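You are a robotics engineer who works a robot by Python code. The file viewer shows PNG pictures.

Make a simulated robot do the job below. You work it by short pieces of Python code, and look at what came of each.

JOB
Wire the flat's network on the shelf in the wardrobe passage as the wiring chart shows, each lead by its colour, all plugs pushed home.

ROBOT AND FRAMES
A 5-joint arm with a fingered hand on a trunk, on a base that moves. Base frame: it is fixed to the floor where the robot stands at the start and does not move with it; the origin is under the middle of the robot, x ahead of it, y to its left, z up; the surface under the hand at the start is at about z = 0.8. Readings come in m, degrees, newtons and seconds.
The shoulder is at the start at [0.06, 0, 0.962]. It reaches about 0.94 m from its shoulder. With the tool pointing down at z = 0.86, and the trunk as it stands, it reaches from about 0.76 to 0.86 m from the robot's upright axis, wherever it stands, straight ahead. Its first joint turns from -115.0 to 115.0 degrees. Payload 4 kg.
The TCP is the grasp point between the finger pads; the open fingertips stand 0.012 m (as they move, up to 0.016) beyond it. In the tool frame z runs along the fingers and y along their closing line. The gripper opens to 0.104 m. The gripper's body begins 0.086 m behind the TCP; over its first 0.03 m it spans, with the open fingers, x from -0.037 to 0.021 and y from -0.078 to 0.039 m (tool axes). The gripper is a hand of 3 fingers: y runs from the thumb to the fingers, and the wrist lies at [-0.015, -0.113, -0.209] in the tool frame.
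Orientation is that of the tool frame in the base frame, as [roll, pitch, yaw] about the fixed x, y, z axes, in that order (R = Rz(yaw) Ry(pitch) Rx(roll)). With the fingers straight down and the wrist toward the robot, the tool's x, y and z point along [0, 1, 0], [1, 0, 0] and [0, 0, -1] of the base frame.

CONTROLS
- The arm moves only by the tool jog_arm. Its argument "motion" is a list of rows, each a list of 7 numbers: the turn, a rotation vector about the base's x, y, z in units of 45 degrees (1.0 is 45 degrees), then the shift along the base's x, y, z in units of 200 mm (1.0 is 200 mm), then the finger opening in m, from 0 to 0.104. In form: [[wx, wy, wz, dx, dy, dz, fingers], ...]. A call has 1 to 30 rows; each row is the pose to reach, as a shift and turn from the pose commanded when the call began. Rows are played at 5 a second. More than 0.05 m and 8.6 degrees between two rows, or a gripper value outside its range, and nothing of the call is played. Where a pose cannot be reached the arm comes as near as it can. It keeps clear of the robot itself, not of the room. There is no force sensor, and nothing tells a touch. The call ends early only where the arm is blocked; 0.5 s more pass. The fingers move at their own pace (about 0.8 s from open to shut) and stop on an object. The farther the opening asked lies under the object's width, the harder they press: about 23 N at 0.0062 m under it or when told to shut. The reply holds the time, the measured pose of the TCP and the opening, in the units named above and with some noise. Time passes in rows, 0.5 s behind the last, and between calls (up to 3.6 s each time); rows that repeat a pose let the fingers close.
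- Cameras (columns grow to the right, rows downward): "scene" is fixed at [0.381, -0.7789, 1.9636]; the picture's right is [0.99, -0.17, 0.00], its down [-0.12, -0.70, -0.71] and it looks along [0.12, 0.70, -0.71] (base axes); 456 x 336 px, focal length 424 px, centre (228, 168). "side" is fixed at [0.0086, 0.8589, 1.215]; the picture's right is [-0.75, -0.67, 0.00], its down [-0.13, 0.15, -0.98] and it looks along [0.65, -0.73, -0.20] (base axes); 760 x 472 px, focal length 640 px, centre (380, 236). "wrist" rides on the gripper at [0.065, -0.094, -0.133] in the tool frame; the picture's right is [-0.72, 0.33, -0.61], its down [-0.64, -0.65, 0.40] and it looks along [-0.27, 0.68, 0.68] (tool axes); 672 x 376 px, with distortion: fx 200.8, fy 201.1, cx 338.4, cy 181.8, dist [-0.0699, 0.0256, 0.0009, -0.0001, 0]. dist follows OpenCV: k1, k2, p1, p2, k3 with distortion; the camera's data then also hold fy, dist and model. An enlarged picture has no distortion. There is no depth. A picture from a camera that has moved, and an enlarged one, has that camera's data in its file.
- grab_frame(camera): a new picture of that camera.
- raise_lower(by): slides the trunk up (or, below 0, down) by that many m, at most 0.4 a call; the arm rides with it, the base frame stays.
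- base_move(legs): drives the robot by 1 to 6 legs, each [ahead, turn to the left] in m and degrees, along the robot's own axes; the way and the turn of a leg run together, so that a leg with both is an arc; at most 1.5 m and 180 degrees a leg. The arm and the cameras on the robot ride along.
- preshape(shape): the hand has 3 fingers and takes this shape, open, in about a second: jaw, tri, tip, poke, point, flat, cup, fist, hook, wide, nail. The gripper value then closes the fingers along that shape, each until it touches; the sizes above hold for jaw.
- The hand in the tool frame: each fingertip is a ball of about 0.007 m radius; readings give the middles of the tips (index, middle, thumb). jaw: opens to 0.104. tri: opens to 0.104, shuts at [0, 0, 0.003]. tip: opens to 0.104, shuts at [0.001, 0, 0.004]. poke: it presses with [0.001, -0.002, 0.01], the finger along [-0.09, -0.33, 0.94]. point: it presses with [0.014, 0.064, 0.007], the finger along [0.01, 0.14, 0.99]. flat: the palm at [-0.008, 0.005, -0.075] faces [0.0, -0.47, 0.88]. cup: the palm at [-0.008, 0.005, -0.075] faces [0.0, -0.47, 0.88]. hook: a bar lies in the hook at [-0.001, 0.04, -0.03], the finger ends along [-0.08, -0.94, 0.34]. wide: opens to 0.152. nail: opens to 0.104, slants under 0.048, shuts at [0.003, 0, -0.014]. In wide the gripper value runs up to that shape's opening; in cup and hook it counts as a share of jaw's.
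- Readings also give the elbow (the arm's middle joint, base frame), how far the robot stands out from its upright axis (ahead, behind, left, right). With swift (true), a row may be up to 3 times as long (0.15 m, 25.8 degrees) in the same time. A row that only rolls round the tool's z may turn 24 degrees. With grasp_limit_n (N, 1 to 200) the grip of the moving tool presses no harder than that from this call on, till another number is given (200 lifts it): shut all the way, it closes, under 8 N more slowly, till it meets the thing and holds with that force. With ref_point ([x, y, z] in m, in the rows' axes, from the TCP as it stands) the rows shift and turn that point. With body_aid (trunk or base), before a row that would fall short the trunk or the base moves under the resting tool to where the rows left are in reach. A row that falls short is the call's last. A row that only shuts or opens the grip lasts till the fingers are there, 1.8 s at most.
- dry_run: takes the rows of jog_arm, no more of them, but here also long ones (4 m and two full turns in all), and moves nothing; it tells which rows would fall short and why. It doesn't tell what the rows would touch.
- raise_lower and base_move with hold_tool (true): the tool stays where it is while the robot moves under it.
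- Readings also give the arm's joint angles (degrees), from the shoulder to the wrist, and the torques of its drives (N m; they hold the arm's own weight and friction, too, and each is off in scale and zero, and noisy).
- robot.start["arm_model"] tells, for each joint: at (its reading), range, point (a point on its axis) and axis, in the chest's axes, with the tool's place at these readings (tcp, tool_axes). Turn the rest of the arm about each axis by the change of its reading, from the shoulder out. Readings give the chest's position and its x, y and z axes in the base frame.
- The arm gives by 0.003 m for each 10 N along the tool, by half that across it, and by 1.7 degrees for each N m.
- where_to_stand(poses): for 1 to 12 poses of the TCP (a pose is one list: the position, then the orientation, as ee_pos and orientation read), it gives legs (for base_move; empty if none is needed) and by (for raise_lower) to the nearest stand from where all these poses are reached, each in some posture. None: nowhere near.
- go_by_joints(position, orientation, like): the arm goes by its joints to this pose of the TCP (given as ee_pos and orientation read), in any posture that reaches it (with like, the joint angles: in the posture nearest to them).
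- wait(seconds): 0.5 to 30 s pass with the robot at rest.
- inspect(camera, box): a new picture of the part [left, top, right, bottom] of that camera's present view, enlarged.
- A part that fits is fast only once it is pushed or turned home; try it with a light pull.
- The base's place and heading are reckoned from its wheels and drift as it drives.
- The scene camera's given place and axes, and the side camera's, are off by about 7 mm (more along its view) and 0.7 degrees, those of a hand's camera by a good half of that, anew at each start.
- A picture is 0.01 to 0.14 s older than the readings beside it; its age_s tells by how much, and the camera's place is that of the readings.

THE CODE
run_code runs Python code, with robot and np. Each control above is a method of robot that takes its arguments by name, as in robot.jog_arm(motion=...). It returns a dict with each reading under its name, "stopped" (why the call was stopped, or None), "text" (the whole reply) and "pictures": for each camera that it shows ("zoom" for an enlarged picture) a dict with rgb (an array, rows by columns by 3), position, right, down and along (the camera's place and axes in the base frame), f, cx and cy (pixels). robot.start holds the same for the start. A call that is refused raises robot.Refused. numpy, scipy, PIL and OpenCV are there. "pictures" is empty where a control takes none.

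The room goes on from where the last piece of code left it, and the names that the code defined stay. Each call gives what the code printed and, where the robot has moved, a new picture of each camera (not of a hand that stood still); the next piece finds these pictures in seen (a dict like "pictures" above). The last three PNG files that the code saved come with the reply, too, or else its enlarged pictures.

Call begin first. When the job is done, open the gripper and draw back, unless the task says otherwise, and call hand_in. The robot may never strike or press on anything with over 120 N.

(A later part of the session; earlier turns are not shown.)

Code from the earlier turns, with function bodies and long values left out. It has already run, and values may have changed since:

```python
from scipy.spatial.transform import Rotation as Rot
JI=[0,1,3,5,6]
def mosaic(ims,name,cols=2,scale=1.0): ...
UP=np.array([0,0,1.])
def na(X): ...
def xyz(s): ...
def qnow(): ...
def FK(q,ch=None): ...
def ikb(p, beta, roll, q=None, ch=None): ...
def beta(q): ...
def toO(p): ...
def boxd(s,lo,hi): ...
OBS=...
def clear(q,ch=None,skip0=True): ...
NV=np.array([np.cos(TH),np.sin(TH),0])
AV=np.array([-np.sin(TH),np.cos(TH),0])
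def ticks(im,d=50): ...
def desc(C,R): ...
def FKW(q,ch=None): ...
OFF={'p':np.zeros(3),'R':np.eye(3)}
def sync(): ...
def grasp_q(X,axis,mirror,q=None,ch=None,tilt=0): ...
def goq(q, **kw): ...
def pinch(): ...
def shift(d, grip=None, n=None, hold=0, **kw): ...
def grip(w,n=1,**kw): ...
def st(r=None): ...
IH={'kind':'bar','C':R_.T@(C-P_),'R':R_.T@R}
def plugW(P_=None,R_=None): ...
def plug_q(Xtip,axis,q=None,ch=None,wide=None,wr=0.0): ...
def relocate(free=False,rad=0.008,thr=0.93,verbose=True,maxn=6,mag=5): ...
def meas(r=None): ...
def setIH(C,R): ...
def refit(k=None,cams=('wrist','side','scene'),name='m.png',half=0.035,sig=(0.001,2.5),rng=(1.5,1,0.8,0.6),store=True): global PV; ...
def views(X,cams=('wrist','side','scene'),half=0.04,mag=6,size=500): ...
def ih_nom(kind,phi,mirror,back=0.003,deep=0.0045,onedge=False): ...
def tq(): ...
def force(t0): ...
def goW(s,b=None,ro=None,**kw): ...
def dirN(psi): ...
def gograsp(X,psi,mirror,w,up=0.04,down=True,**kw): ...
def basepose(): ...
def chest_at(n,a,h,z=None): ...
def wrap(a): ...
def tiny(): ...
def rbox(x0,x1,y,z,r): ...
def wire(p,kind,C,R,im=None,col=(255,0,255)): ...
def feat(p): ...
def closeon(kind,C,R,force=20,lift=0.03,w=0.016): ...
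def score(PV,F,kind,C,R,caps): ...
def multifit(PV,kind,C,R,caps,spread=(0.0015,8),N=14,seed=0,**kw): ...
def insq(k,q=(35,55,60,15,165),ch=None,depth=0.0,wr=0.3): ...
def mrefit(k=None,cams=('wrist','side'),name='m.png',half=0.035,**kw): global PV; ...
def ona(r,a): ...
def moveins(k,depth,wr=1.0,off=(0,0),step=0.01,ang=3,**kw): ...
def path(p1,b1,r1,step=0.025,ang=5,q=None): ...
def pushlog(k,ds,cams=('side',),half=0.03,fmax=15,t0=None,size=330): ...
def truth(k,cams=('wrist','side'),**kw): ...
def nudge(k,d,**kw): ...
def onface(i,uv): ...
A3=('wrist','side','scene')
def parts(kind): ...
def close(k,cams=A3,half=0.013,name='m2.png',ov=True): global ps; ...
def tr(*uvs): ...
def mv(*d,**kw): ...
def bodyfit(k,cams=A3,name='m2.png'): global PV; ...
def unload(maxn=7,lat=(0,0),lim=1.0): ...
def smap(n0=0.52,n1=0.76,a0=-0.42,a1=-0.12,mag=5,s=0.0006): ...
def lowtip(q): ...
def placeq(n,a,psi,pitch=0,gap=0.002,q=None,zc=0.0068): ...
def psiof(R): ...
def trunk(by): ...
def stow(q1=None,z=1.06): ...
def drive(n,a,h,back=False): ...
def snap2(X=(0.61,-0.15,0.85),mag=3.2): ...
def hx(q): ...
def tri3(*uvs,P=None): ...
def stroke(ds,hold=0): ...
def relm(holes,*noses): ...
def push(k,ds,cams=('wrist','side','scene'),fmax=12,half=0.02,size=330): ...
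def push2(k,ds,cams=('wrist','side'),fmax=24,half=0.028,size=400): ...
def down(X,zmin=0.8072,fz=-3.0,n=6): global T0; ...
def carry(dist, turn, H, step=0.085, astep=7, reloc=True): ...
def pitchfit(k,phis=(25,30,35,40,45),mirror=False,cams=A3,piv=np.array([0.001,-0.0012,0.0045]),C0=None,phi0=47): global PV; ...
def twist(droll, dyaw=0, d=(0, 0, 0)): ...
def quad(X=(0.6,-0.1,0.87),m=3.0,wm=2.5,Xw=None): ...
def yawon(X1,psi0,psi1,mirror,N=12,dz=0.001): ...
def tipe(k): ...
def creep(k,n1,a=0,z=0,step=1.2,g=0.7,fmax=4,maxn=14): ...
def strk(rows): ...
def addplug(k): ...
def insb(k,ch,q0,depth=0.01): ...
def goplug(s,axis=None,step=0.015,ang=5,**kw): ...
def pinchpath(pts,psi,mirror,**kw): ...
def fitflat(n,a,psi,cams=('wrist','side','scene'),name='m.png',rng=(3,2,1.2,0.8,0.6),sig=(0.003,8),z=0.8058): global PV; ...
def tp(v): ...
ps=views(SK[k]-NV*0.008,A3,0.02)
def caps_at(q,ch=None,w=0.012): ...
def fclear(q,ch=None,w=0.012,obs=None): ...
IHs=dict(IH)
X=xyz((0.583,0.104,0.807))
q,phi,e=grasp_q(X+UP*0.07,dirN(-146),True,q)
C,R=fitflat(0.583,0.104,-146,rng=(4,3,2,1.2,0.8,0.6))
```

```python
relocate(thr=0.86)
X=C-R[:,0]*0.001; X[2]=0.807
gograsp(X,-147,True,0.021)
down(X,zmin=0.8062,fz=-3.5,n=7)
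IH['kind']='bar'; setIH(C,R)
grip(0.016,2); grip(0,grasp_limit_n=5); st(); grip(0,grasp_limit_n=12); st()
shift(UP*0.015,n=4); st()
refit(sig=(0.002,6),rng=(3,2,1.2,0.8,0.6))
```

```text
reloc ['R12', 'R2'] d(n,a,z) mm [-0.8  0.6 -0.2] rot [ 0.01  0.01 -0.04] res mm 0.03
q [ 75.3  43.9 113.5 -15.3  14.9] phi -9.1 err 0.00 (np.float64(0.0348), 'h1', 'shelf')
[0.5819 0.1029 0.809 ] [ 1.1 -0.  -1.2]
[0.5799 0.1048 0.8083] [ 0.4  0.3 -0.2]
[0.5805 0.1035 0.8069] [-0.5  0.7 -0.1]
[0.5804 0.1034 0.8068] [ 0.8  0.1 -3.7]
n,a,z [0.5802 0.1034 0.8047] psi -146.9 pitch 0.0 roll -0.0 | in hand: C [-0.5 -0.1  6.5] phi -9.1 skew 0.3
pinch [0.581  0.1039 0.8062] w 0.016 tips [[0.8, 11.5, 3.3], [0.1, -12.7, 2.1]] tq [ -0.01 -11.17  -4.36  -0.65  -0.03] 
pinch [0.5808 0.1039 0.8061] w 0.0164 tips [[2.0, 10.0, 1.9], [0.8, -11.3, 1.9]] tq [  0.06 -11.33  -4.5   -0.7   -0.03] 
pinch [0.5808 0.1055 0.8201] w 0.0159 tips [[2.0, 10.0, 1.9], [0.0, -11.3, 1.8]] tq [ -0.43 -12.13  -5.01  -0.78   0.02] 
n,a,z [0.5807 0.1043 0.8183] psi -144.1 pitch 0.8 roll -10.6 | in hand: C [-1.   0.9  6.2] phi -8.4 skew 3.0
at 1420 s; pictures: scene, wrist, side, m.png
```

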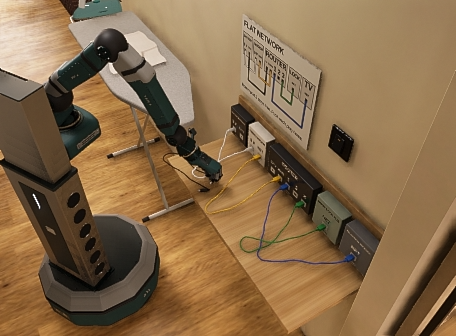

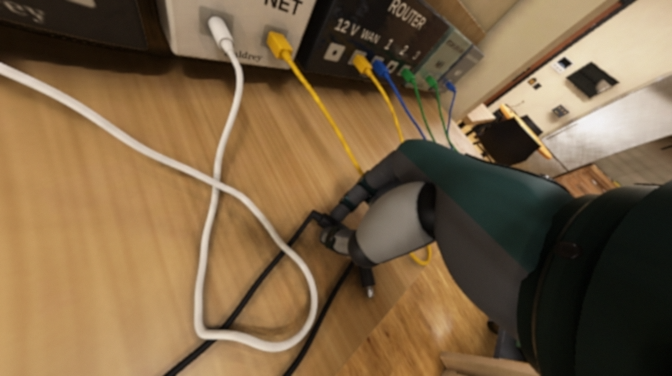

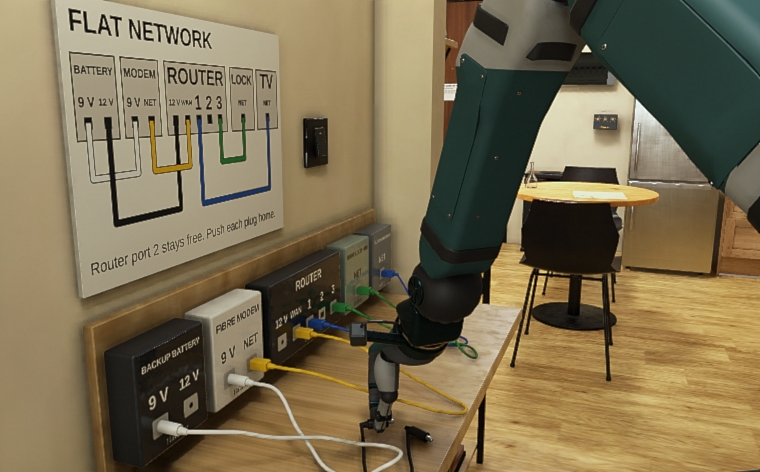

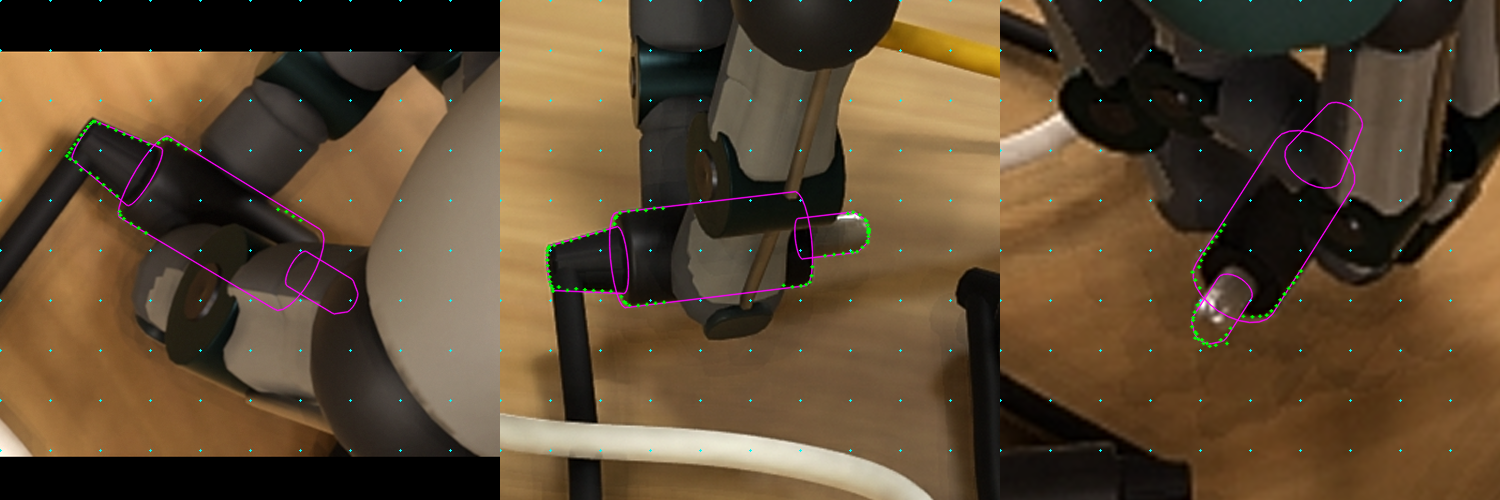

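```python
def turnpath(tail1,psi1,z=0.83,N=None,pitch=0):
    sync(); C_,R_=plugW(); tail0=C_-R_[:,0]*0.025; psi0=psiof(R_) if False else np.degrees(np.arctan2(R_[:,0]@AV,R_[:,0]@NV))
    t1=xyz((tail1[0],tail1[1],z)); N=N or int(abs(psi1-psi0)/5)+2; qs=[qnow()]
    for t in np.linspace(0,1,N+1)[1:]:
        ax=dirN(psi0+(psi1-psi0)*t); T=tail0+(t1-tail0)*t; T[2]=tail0[2]+(z-tail0[2])*min(1,3*t)
        q,e=plug_q(T+ax*0.048,ax,qs[-1]); qs.append(q)
        if np.linalg.norm(e)>1: print('no ik at',t,q); break
    return qs
qs=turnpath((0.61,0.10),10)
for q in qs[::3]+[qs[-1]]:
    P_,R_=FKW(q); print(q.round(0),'beta %.0f'%beta(q),'yincl %.0f'%np.degrees(np.arcsin(-R_[2,1])),np.round(na(R_[:,2]),2),clear(q))
print(placeq(0.635,0.105,10,q=qs[-1]))
```

```text
no ik at 0.0625 [  74.9487   77.7758  111.201  -115.        7.1957]
[ 75.  42. 114. -14.  15.] beta 52 yincl -0 [ 0.13  0.09 -0.99] (np.float64(0.0476), 'h1', 'shelf')
[  75.   78.  111. -115.    7.] beta -16 yincl -68 [ 0.72 -0.6  -0.35] (np.float64(-0.039), 'h8', 'shelf')
place q [  70.2  123.    12.3 -112.8  148.1] beta -68 drop mm 91.4 y incl -17 err 19.11 (np.float64(-0.0543), 'fore', 'shelf')
(array([  70.2401,  122.9744,   12.2946, -112.7845,  148.071 ]), array([0.5751, 0.337 , 0.8972]), array([0.8575, 0.5145, 0.    ]))
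at 1420 s; pictures: none, as the robot has not moved
```

```python
Xh=xyz((0.60,0.10,0.84))
for ro in (15,-15,-45,-75,-105,-130,-150):
    q=ikb(toO(Xh),90,ro,qnow())[0]; C_,R_=plugW(*FKW(q)); print(ro,q.round(0),desc(C_,R_),clear(q))
q0=q
for psi in (0,10,20):
    placeq(0.635,0.105,psi,q=q0)
```

```text
15 [74. 56. 73. 51. 15.] n,a,z [0.5972 0.1028 0.8349] psi -141.7 pitch -4.8 roll -48.0 (np.float64(0.0389), 'h1', 'shelf')
-15 [ 73.  57.  70.  52. -15.] n,a,z [0.5965 0.1013 0.8349] psi -109.9 pitch -4.9 roll -48.0 (np.float64(0.0389), 'h1', 'shelf')
-45 [ 71.  57.  71.  52. -45.] n,a,z [0.5967 0.0995 0.8349] psi -77.9 pitch -5.0 roll -48.1 (np.float64(0.0389), 'h1', 'shelf')
-75 [ 69.  55.  75.  50. -75.] n,a,z [0.5978 0.0982 0.8349] psi -46.3 pitch -5.0 roll -48.1 (np.float64(0.0389), 'h1', 'shelf')
-105 [  68.   52.   81.   47. -105.] n,a,z [0.5994 0.0976 0.8349] psi -15.5 pitch -5.0 roll -48.2 (np.float64(0.0389), 'h1', 'shelf')
-130 [  68.   50.   85.   45. -130.] n,a,z [0.6007 0.0978 0.8349] psi 9.4 pitch -4.9 roll -48.3 (np.float64(0.0389), 'h1', 'shelf')
-150 [  69.   48.   89.   43. -150.] n,a,z [0.6016 0.0984 0.8349] psi 28.8 pitch -4.9 roll -48.3 (np.float64(0.0389), 'h1', 'shelf')
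place q [  81.8   81.1   25.7   56.  -149.7] beta 36 drop mm 72.6 y incl 66 err 36.32 (np.float64(0.2562), 'h4', 'wall')
place q [  81.3   81.1   25.7   55.2 -155.3] beta 35 drop mm 71.6 y incl 70 err 28.41 (np.float64(0.2603), 'h3', 'wall')
place q [  80.9   81.2   25.7   54.7 -160.6] beta 34 drop mm 70.1 y incl 75 err 20.19 (np.float64(0.2627), 'upper', 'iron')
at 1420 s; pictures: none, as the robot has not moved
```

```python
goW((0.59,0.10,0.845),90,15,step=0.012)
goW((0.61,0.095,0.845),90,-70,ang=6)
st()
ps=views(xyz((0.58,0.15,0.82)),('side','scene'),0.16,mag=2.5); mosaic([p['rgb'] for p in ps],'m.png',2)
```

```text
Traceback (most recent call last):
  File "code350", line 1, in <module>
    goW((0.59,0.10,0.845),90,15,step=0.012)
    ~~~^^^^^^^^^^^^^^^^^^^^^^^^^^^^^^^^^^^^
  File "code48", line 5, in goW
    r=go(toO(xyz(s)),b,ro,**kw); sync(); return r
  File "code10", line 47, in go
    return playq(path(np.asarray(p1,float)-off,b1,r1,step,ang),grip,**kw)
                 ~~~~^^^^^^^^^^^^^^^^^^^^^^^^^^^^^^^^^^^^^^^^^
  File "code70", line 6, in path
    if e>1e-4: raise Exception('unreachable %s %s'%(qe,e))
               ^^^^^^^^^^^^^^^^^^^^^^^^^^^^^^^^^^^^^^^^^^^
Exception: unreachable [ 76.3567  84.7147  25.6722 106.6146  15.    ] 0.10718766966424664
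at 1420 s; pictures: none, as the robot has not moved
```

```python
am=robot.start['arm_model']; print(am)
import types,dis
used={}
def names(co):
    s={i.argval for i in dis.get_instructions(co) if i.opname=='LOAD_GLOBAL'}
    for c in co.co_consts:
        if isinstance(c,types.CodeType): s|=names(c)
    return s
G=globals()
for nm,f in list(G.items()):
    if isinstance(f,types.FunctionType) and f.__globals__ is G:
        for x in names(f.__code__):
            if x in G and not callable(G[x]) and not isinstance(G[x],types.ModuleType): used.setdefault(x,[]).append(nm)
print({x:v[:3] for x,v in used.items()})
```

```text
{'at': [-35.34, 2.49, 0.0, 75.14, 0.0, 65.38, 0.78], 'range': [[-112.0, 112.0], [-18.0, 155.0], [0.0, 0.0], [2.0, 147.0], [0.0, 0.0], [-115.0, 115.0], [-172.0, 172.0]], 'point': [[0.06, -0.0001, -0.0999], [0.06, -0.0001, 0.0001], [0.0636, 0.0024, 0.1018], [0.1025, 0.0299, 0.3375], [0.1863, 0.0894, 0.3983], [0.3785, 0.2257, 0.45], [0.4128, 0.25, 0.3941]], 'axis': [[0.0, 0.0001, -1.0], [-0.5784, 0.8157, 0.0001], [0.0, 0.0, 0.0], [-0.5784, 0.8157, 0.0001], [0.0, 0.0, 0.0], [-0.5784, 0.8157, 0.0001], [0.4908, 0.3482, -0.7987]], 'slides': [False, False, False, False, False, False, False], 'tcp': [0.4622, 0.3041, 0.2409], 'tool_axes': [[-0.5694, 0.822, 0.0083], [0.822, 0.5695, -0.0001], [-0.0048, 0.0068, -1.0]]}
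{'Z': ['zoom', 'T2'], 'robot': ['zoom', 'zm', 'meas'], 'JP': ['fk'], 'R0': ['fk'], 'JA': ['fk', 'ikb', 'beta'], 'q0': ['fk', 'ikb', 'beta'], 'P0': ['fk'], 'ST': ['zm', 'upd', 'qnow'], 'RS': ['na', 'xyz', 'collect'], 'sc': ['vline', '_look', 'camW'], 'sd': ['vline', '_look', 'camW'], 'JI': ['qnow', 'st', 'rel'], 'JR': ['ik', 'ikb', 'solve'], 'LOC': ['toW', 'toO', 'fixp'], 'HAND': ['clear'], 'OBS': ['clear', 'addplug', 'fclear'], 'GR': ['playq', 'grip'], 'CAMT': ['wcam', 'pose_from'], 'SZ': ['look', '_look'], 'AV': ['findsock', 'top', 'floormap'], 'UP': ['findsock', 'Rgrasp', 'socks'], 'SK': ['findsock', 'collect', 'relocate'], 'CAL': ['collect', 'res'], 'NV': ['collect', 'top', 'floormap'], 'FH': ['handpics'], 'WT': ['hbr'], 'KS': ['socks', 'relocate'], 'pid': ['res'], 'FO': ['fitfixed'], 'DX': ['fitfixed', 'fixp'], 'ZT': ['top', 'topmap', 'stitch'], 'V': ['grabw'], 'DIM': ['parts', 'wire', 'tipW'], '_PC': ['parts'], 'FW': ['feat'], 'OFF': ['FKW', 'sync'], 'PIN': ['grasp_q', 'pinch', 'twist'], 'IH': ['plugW', 'ihdesc', 'measure'], 'PV': ['measure', 'sockview', 'refit'], 'USED': ['relocate'], 'T0': ['pushlog', 'nudge', 'close'], 'CK': ['close', 'tr', 'relm'], 'ps': ['close', 'tr', 'onface'], 'HC': ['relm']}
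at 1420 s; pictures: none, as the robot has not moved
```

```python
print(JI); q0=np.array(am['at'])[JI]; print(q0)
sync(); print(OFF); print((meas()[0]-FK(qnow())[0])*1000, Rot.from_matrix(meas()[1]@FK(qnow())[1].T).as_rotvec(degrees=True), beta(qnow()))
st()
qq=ikb(toO(xyz((0.60,0.10,0.84))),90,-130,qnow())[0]
for psi in (0,10,20,30):
    placeq(0.625,0.10,psi,q=qq)
```

```text
[0, 1, 3, 5, 6]
[-35.34   2.49  75.14  65.38   0.78]
{'p': array([-0.0007,  0.0006,  0.0004]), 'R': array([[ 1.    ,  0.0007, -0.0028],
       [-0.0007,  1.    ,  0.0016],
       [ 0.0028, -0.0016,  1.    ]])}
[-0.6603  0.6048  0.3583] [-0.093 -0.159 -0.042] 52.19425538706621
pinch [0.5808 0.1055 0.8201] w 0.0159 tips [[2.0, 10.0, 1.9], [0.0, -11.3, 1.8]] tq [ -0.43 -12.13  -5.01  -0.78   0.02] 
place q [  66.5   59.4   69.7   57.1 -119. ] beta 96 drop mm 10.7 y incl 34 err 0.00 (np.float64(0.0231), 'h1', 'shelf')
place q [  66.6   58.9   70.6   57.7 -129.2] beta 97 drop mm 10.5 y incl 32 err 0.00 (np.float64(0.024), 'h1', 'shelf')
place q [  66.9   59.1   70.2   59.7 -139.6] beta 99 drop mm 10.0 y incl 30 err 0.00 (np.float64(0.0255), 'h1', 'shelf')
place q [  67.4   60.9   66.8   65.  -150.2] beta 103 drop mm 9.2 y incl 26 err 0.00 (np.float64(0.0279), 'h1', 'shelf')
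at 1420 s; pictures: none, as the robot has not moved
```

```python
for psi in (35,40,45,50):
    placeq(0.62,0.105,psi,q=qq)
goW((0.59,0.10,0.845),90,15,step=0.012)
goW((0.61,0.095,0.845),90,-70,ang=6)
st()
ps=views(xyz((0.58,0.15,0.82)),('side','scene'),0.16,mag=2.5); mosaic([p['rgb'] for p in ps],'m.png',2)
```

```text
place q [  67.5   62.1   64.8   69.4 -155.5] beta 106 drop mm 8.5 y incl 22 err 0.00 (np.float64(0.03), 'h1', 'shelf')
place q [  67.8   68.2   53.6   81.5 -161.1] beta 113 drop mm 7.0 y incl 15 err 0.00 (np.float64(0.0337), 'h1', 'shelf')
place q [  68.1   90.5   12.3  111.9 -166.7] beta 125 drop mm 4.9 y incl 3 err 0.82 (np.float64(0.0351), 'fore', 'dev')
place q [  68.3   90.5   12.3  112.4 -170.9] beta 125 drop mm 5.7 y incl 2 err 3.75 (np.float64(0.036), 'fore', 'dev')
pinch [0.6097 0.093  0.8415] w 0.0157 tips [[2.0, 10.0, 1.9], [1.0, -10.7, 1.4]] tq [ -0.67 -15.13  -7.98   0.08   0.  ]
at 1426 s; pictures: scene, wrist, side, m.png
```

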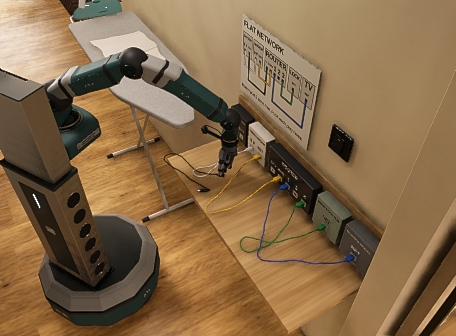

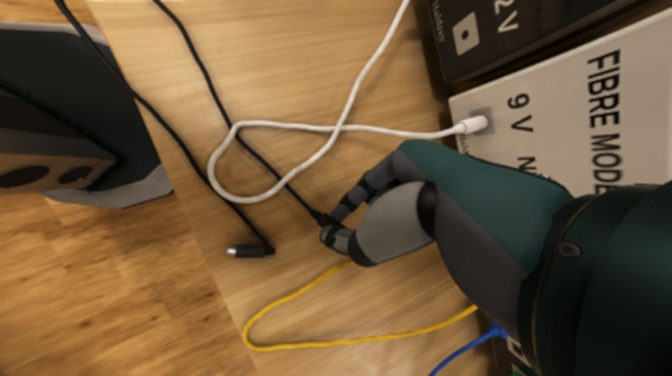

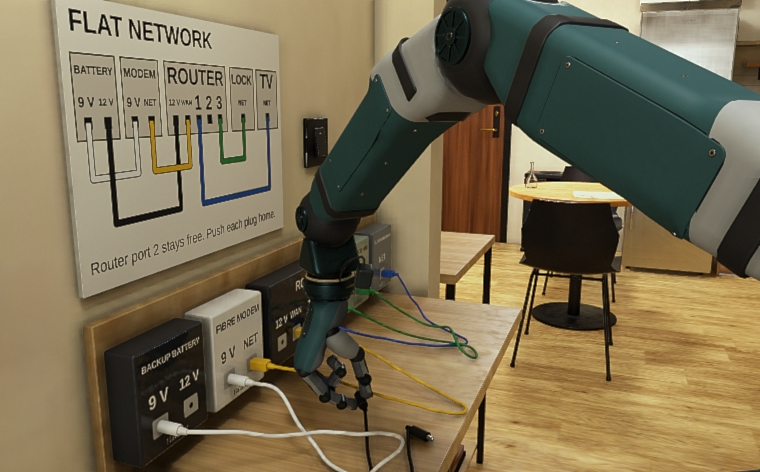

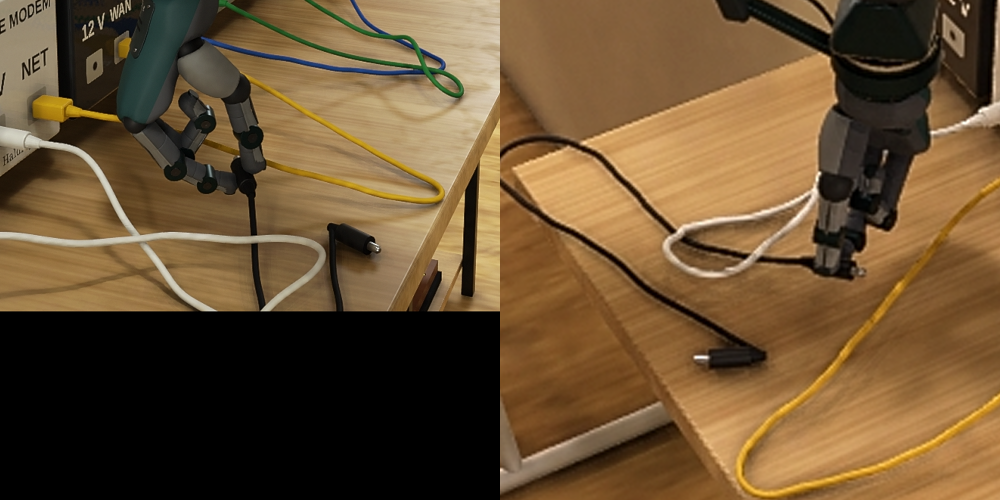

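```python
goW((0.62,0.085,0.85),98,-135,ang=6)
q,Xt,ax=placeq(0.62,0.088,35,q=[67.5,62,65,69,-155])
qa,e=plug_q(Xt+UP*0.025,ax,q); goq(qa); sync(); st()
refit(sig=(0.002,6),rng=(3,2,1.2,0.8,0.6),half=0.05)
```

```text
place q [  69.    65.8   57.3   75.1 -157.2] beta 108 drop mm 8.0 y incl 20 err 0.00 (np.float64(0.0316), 'h1', 'shelf')
pinch [0.6171 0.0852 0.8413] w 0.0141 tips [[1.0, 11.0, 3.0], [0.8, -11.5, 1.9]] tq [ -0.31 -15.57  -7.53   0.32  -0.03] 
n,a,z [0.6186 0.0859 0.8356] psi 34.8 pitch 7.4 roll -26.7 | in hand: C [-2.3  1.8  9.7] phi -1.5 skew 5.0
at 1430 s; pictures: scene, wrist, side, m.png
```

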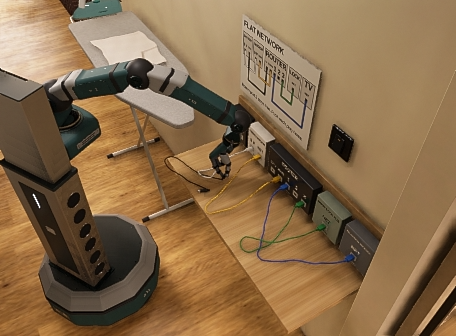

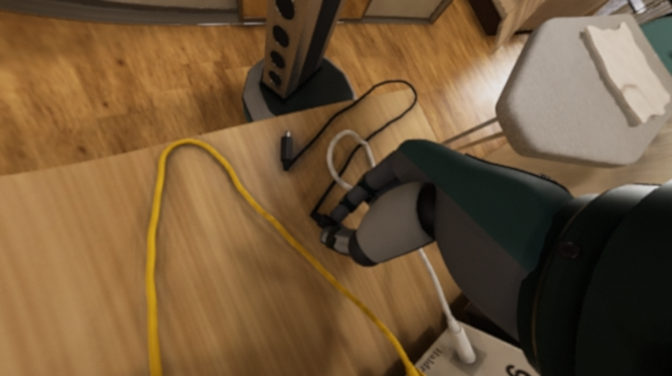

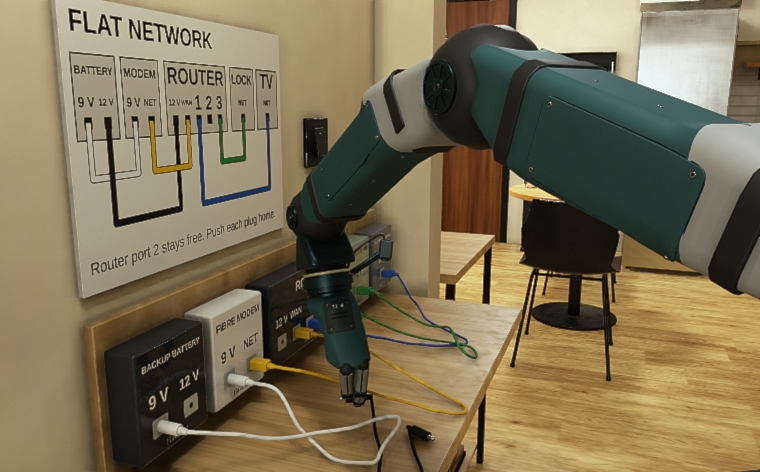

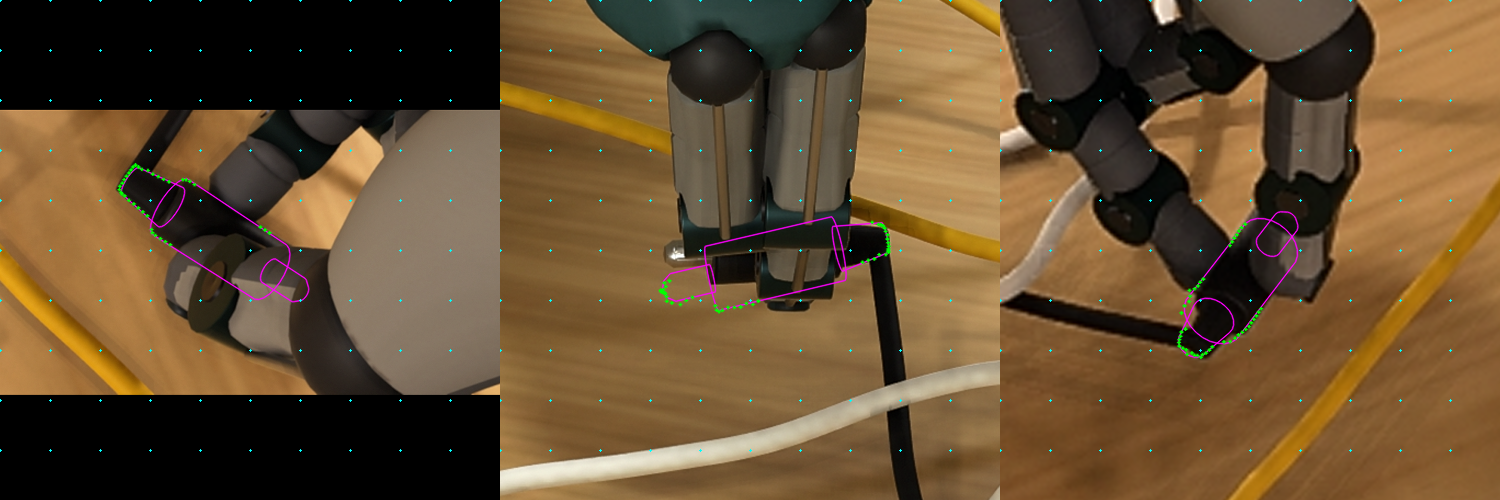

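```python
goq(q,step=0.008); sync(); st(); T0=tq()
for i in range(5):
    shift(-UP*0.0012,mincl=-0.006); F=force(T0); print(np.round(na(pinch()),4),np.round(F,1))
    if F[2]<-2.5: break
grip(0,grasp_limit_n=3); grip(0.017,5); grip(0.021,3); st()
ps=views(xyz((0.62,0.088,0.806)),A3,0.05); mosaic([ticks(np.asarray(p['rgb']).copy()) for p in ps],'m.png',3)
```

```text
pinch [0.6177 0.0857 0.8151] w 0.0141 tips [[1.0, 11.0, 3.0], [0.8, -11.5, 1.9]] tq [ -0.09 -16.02  -7.39   0.3   -0.1 ] 
[0.6183 0.086  0.8143] [-0.2 -0.6  0.9]
[0.618  0.0865 0.8142] [-0.4 -0.6  0.3]
[0.6168 0.087  0.8114] [-0.3 -0.6  0.7]
[0.6177 0.0858 0.8098] [-0.2 -0.4  0.4]
[0.6172 0.0863 0.8097] [ 0.2 -0.1  0.3]
pinch [0.6177 0.086  0.8113] w 0.0199 tips [[-0.1, 14.4, 2.7], [0.1, -15.5, 2.4]] tq [ -0.41 -14.21  -5.63   0.56  -0.01]
at 1438 s; pictures: scene, wrist, side, m.png
```

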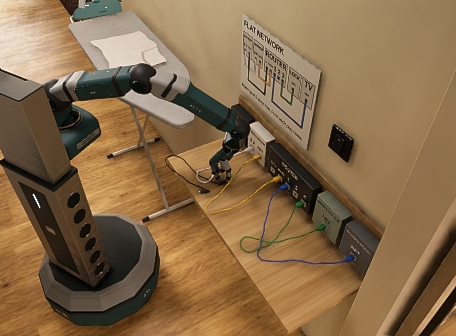

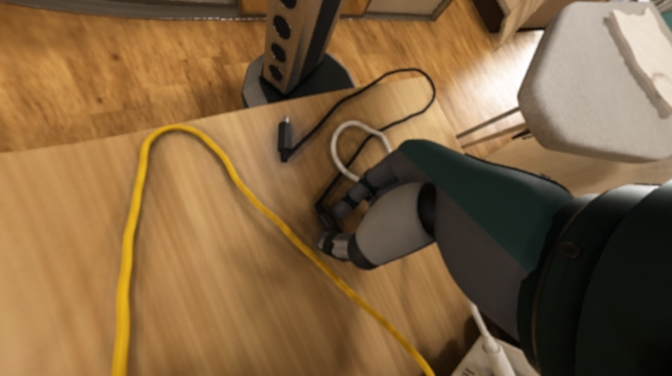

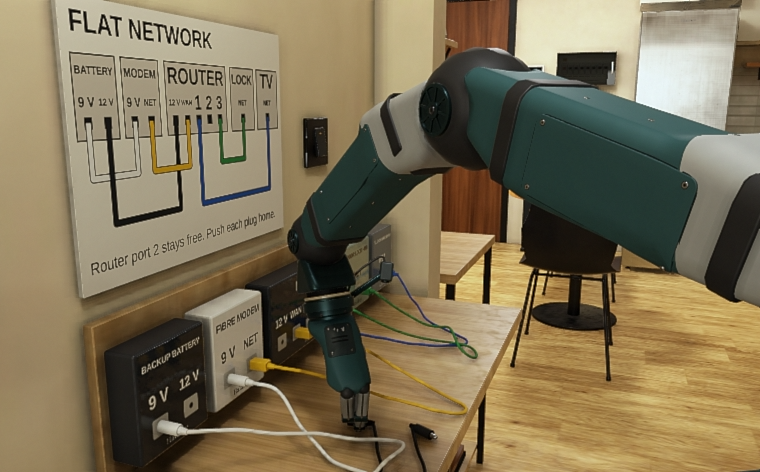

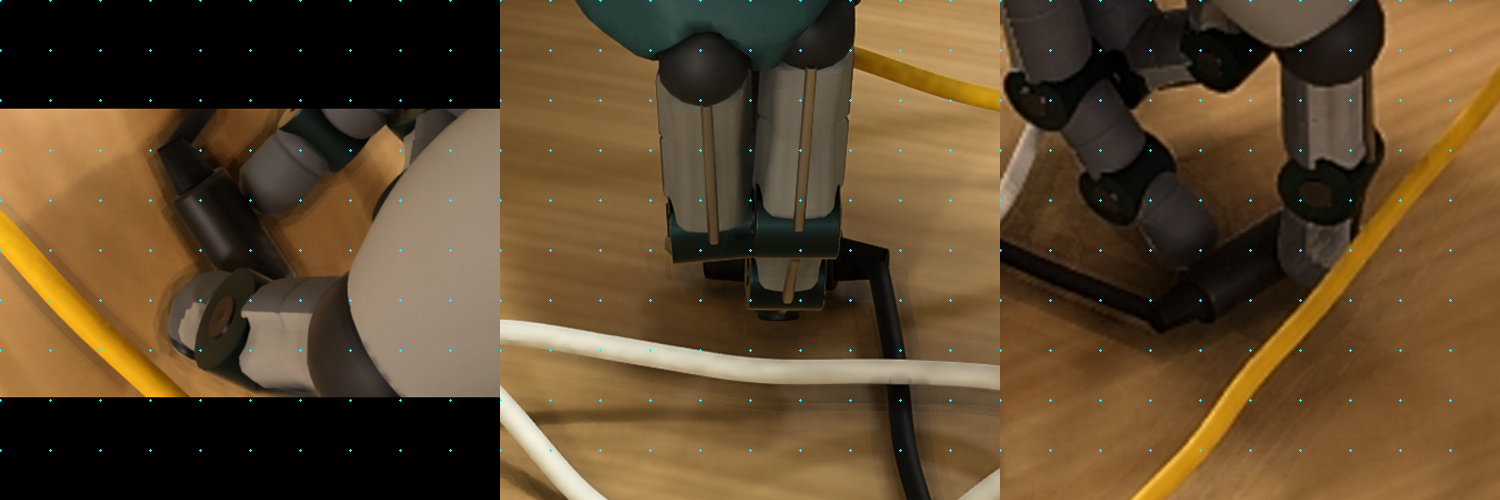

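```python
shift(UP*0.02,n=4); shift(UP*0.06,n=4)
goW((0.60,0.10,0.92),80,-40,ang=6)
X=xyz((0.62,0.085,0.807))
q,phi,e=grasp_q(X+UP*0.07-dirN(10)*0.03,dirN(10),False,[70,40,110,-30,50]); print(q.round(1),phi,e)
goq(q,grip=0.021,ang=6); sync()
ps=views(X,A3,0.05); mosaic([ticks(np.asarray(p['rgb']).copy()) for p in ps],'m.png',3)
```

```text
[ 77.6  36.6 117.9 -20.1  42.4] 28.804247955886183 4.519271086542003e-13
at 1449 s; pictures: scene, wrist, side, m.png
```

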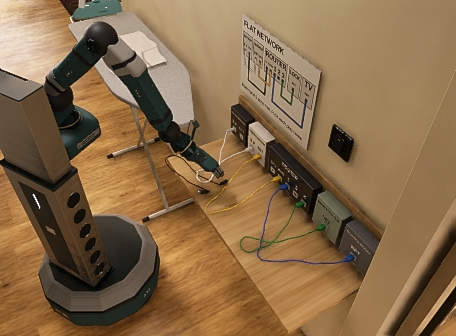

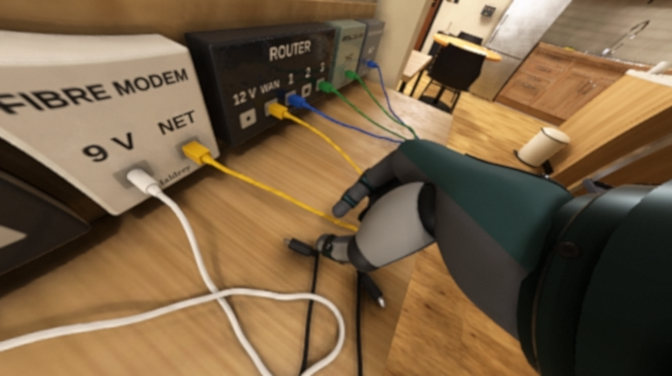

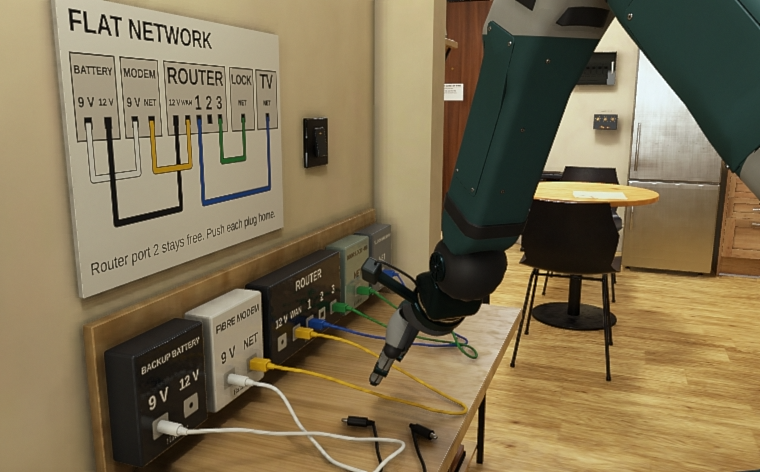

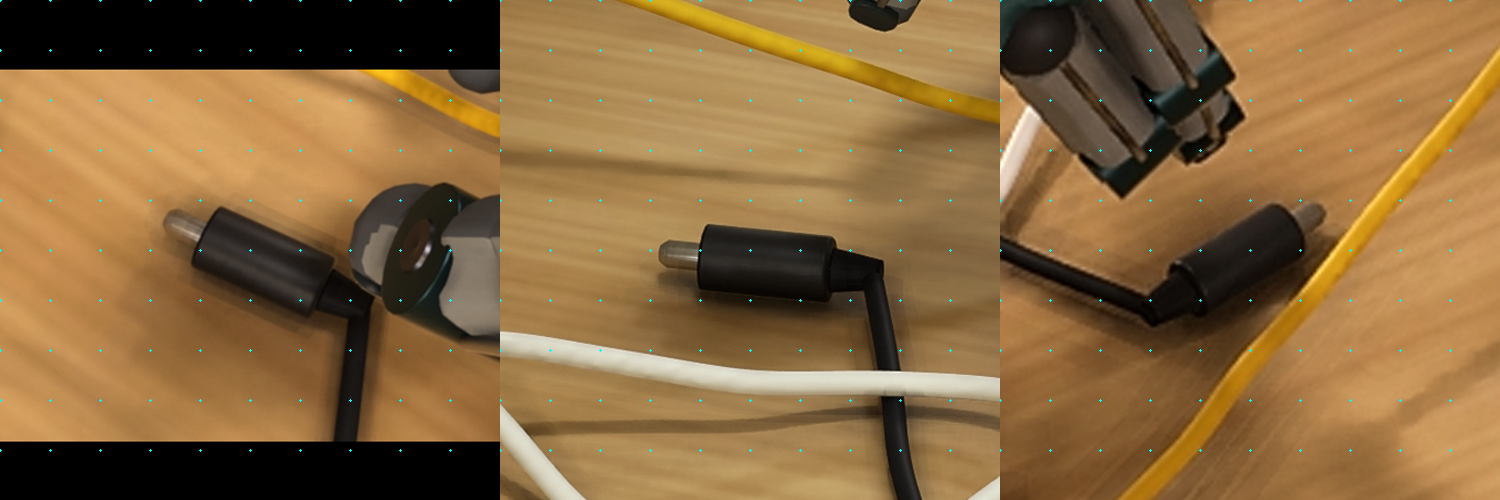

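```python
relocate(thr=0.86)
C,R=fitflat(0.618,0.086,15,rng=(4,3,2,1.2,0.8,0.6))
for psi in (0,4,8,12,16):
    q,phi,e=grasp_q(C-R[:,0]*0.003+UP*0.001,dirN(psi),False); print(psi,q.round(1),round(phi,1),round(e,2),clear(q))
```

```text
reloc ['R12', 'R2'] d(n,a,z) mm [0.  0.  0.3] rot [-0.04 -0.02  0.01] res mm 0.01
n,a,z [0.616  0.0848 0.8048] psi 9.7 pitch 0.0 roll 0.0
0 [ 76.1  53.2 116.7 -46.8  60.6] 46.9 0.0 (np.float64(0.0133), 'h3', 'shelf')
4 [ 76.   50.7 115.3 -37.9  53.9] 39.5 0.0 (np.float64(0.0186), 'h3', 'shelf')
8 [ 75.9  49.2 113.6 -31.2  47.9] 33.6 0.0 (np.float64(0.0227), 'h3', 'shelf')
12 [ 75.7  48.3 112.  -25.9  42.2] 28.6 0.0 (np.float64(0.0259), 'h3', 'shelf')
16 [ 75.6  47.8 110.5 -21.6  36.9] 24.3 0.0 (np.float64(0.0285), 'h3', 'shelf')
at 1449 s; pictures: m.png
```

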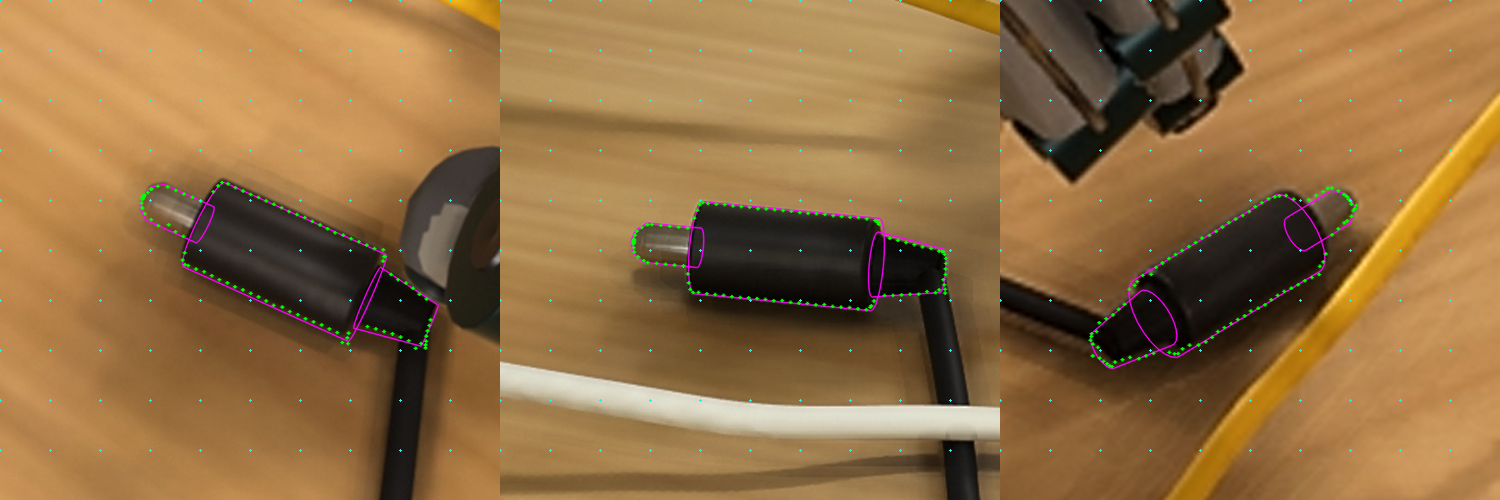

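```python
X=C-R[:,0]*0.003; X[2]=0.807
gograsp(X,8.5,False,0.020)
down(X,zmin=0.8060,fz=-3.5,n=7)
IH['kind']='bar'; setIH(C,R)
grip(0.016,2); grip(0,grasp_limit_n=4); st()
yawon(pinch()+AV*0.006,8.5,1.5,False,N=6,dz=0.001)
C,R=fitflat(0.616,0.0905,3,rng=(4,3,2,1.2,0.8,0.6)); setIH(C,R)
```

```text
q [ 75.9  48.9 113.5 -30.3  47.1] phi 32.9 err 0.00 (np.float64(0.0243), 'h3', 'shelf')
[0.6143 0.0854 0.8097] [-0.1 -0.2  0.3]
[0.614  0.0855 0.8079] [-1.3  1.3  1.3]
[0.6136 0.085  0.8076] [-1.   2.   0.6]
[0.6132 0.0851 0.8074] [-1.7  1.5 -1.5]
[0.6133 0.085  0.8071] [-3.3 -0.  -3. ]
[0.6125 0.0843 0.8075] [-1.4 -0.4 -3.2]
[0.6123 0.0841 0.8074] [-1.4  0.  -5.7]
n,a,z [0.616  0.0848 0.8048] psi 9.7 pitch 0.0 roll 0.0 | in hand: C [ 1.7 -0.2  8.6] phi 33.0 skew -1.3
pinch [0.6127 0.0831 0.8072] w 0.0207 tips [[1.5, 13.0, 2.5], [1.7, -14.0, 2.6]] tq [-0.48 -8.98 -1.87  0.35 -0.17] 
end q [ 75.8  52.  116.8 -44.1  58.7] phi 44.7 (np.float64(0.0185), 'h3', 'shelf')
pinch [0.6136 0.0881 0.8071] w 0.0187 tips [[1.7, 15.2, 3.1], [0.6, -11.8, 1.2]] tq [-1.41 -9.35 -1.63  0.39 -0.25] 
n,a,z [0.6147 0.0869 0.8049] psi 7.0 pitch 0.0 roll -0.0
n,a,z [0.6147 0.0869 0.8049] psi 7.0 pitch 0.0 roll -0.0 | in hand: C [-0.8  1.2  6.8] phi 44.6 skew -5.5
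at 1459 s; pictures: scene, wrist, side, m.png
```

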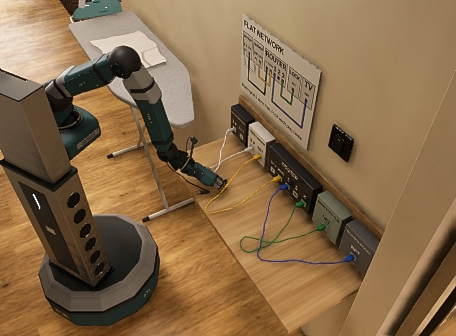

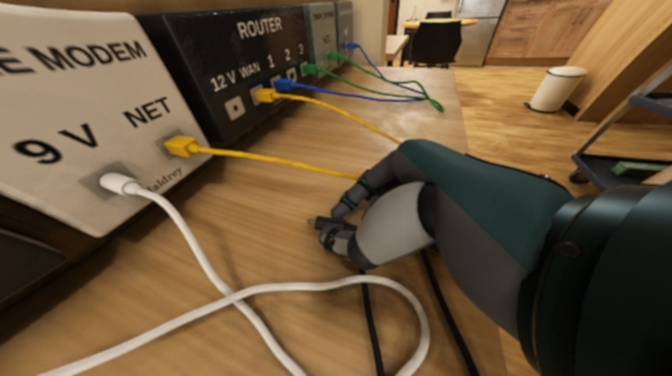

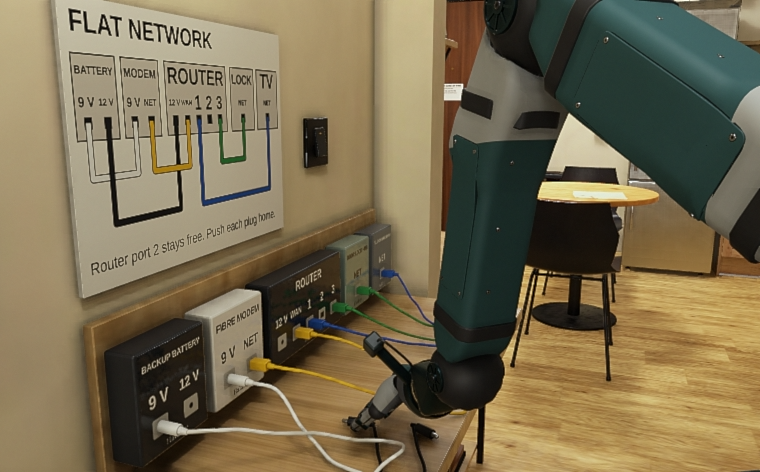

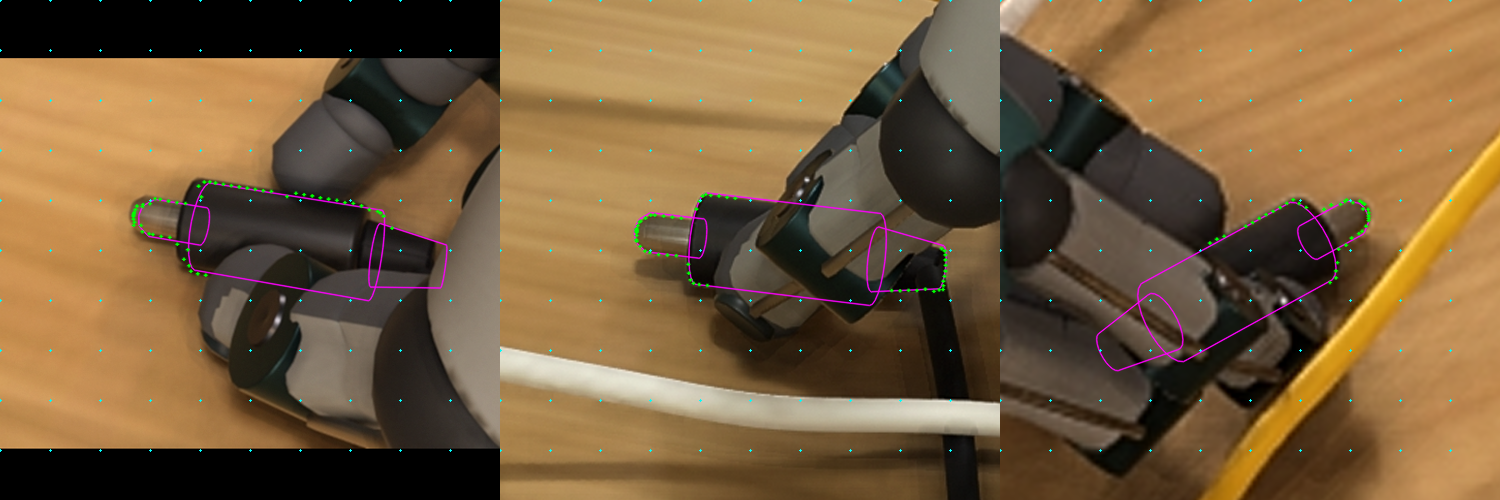

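```python
grip(0,grasp_limit_n=9); st(); grip(0,grasp_limit_n=14); st()
shift(UP*0.012,n=4); st(); shift(UP*0.03,n=4); st()
refit(sig=(0.002,6),rng=(3,2,1.2,0.8,0.6))
```

```text
pinch [0.6139 0.0887 0.8068] w 0.0161 tips [[1.2, 12.1, 2.7], [1.9, -11.9, 2.1]] tq [ -1.25 -10.1   -1.16   0.4   -0.21] 
pinch [0.6139 0.0886 0.8068] w 0.0127 tips [[2.2, 11.5, 3.2], [1.7, -9.5, 1.1]] tq [ -0.75 -10.01  -1.37   0.21  -0.23] 
pinch [0.6131 0.0898 0.8149] w 0.0124 tips [[1.3, 12.2, 3.9], [1.3, -10.7, 1.9]] tq [ -0.1  -12.25  -4.08  -1.13  -0.07] 
pinch [0.6138 0.089  0.8451] w 0.0117 tips [[1.3, 12.2, 3.9], [0.5, -9.8, 1.8]] tq [ -0.18 -12.51  -4.46  -1.14  -0.01] 
n,a,z [0.6157 0.0879 0.8409] psi 6.5 pitch -1.5 roll 5.5 | in hand: C [-1.6  1.1  8.7] phi 43.0 skew -5.0
at 1464 s; pictures: scene, wrist, side, m.png
```

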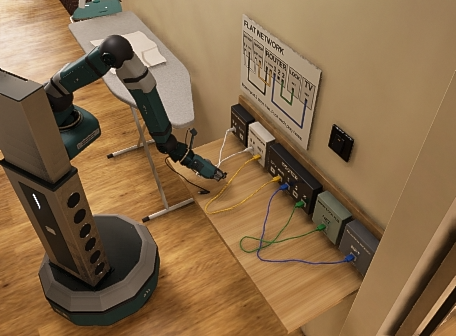

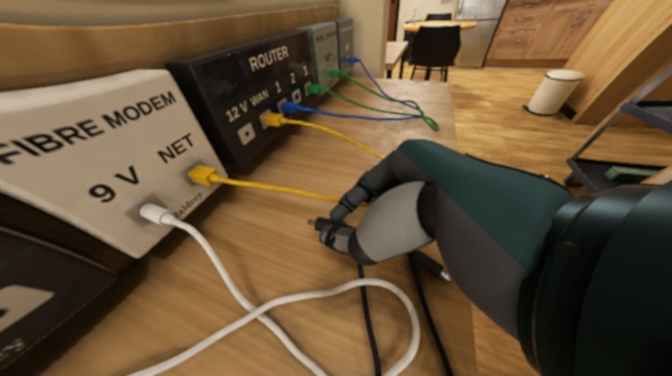

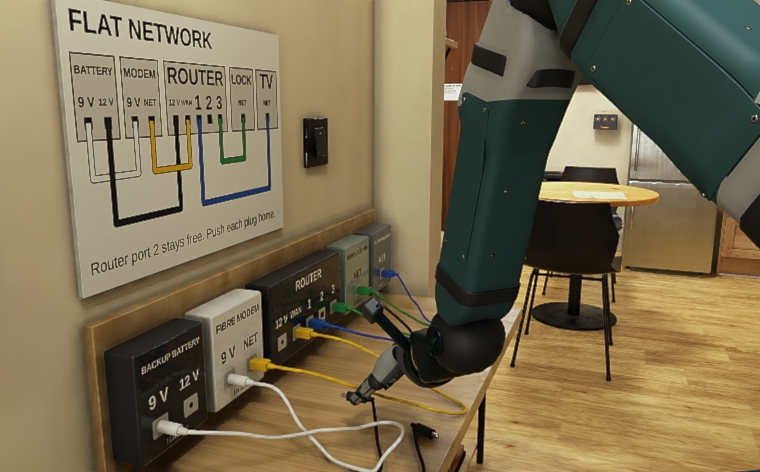

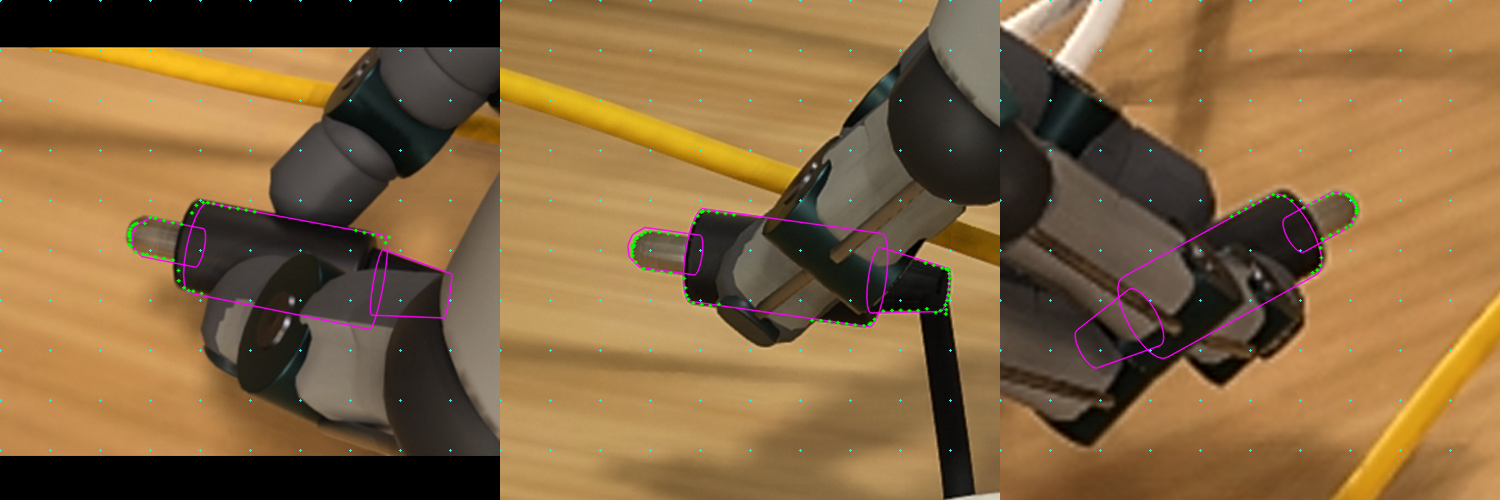

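```python
k='R12'
goplug((0.64,0.07,0.88),step=0.012); goplug((0.68,0.015,0.882),step=0.012)
ps=views(xyz((0.58,0.15,0.82)),('side','scene'),0.18,mag=2.2); mosaic([p['rgb'] for p in ps],'m.png',2); st()
```

```text
tip [0.6381 0.0717 0.882 ] q [ 76.9  38.  115.6 -19.4  66.8] (np.float64(0.0946), 'h3', 'shelf') w 0.0114
tip [0.6811 0.0147 0.8803] q [ 77.6  45.2 100.3 -11.8  65.6] (np.float64(0.0939), 'h3', 'shelf') w 0.0099
pinch [0.6566 0.0153 0.8846] w 0.0099 tips [[1.3, 12.2, 3.9], [1.3, -9.2, 2.5]] tq [ -0.04 -13.87  -6.47  -1.09   0.  ]
at 1467 s; pictures: scene, wrist, side, m.png
```

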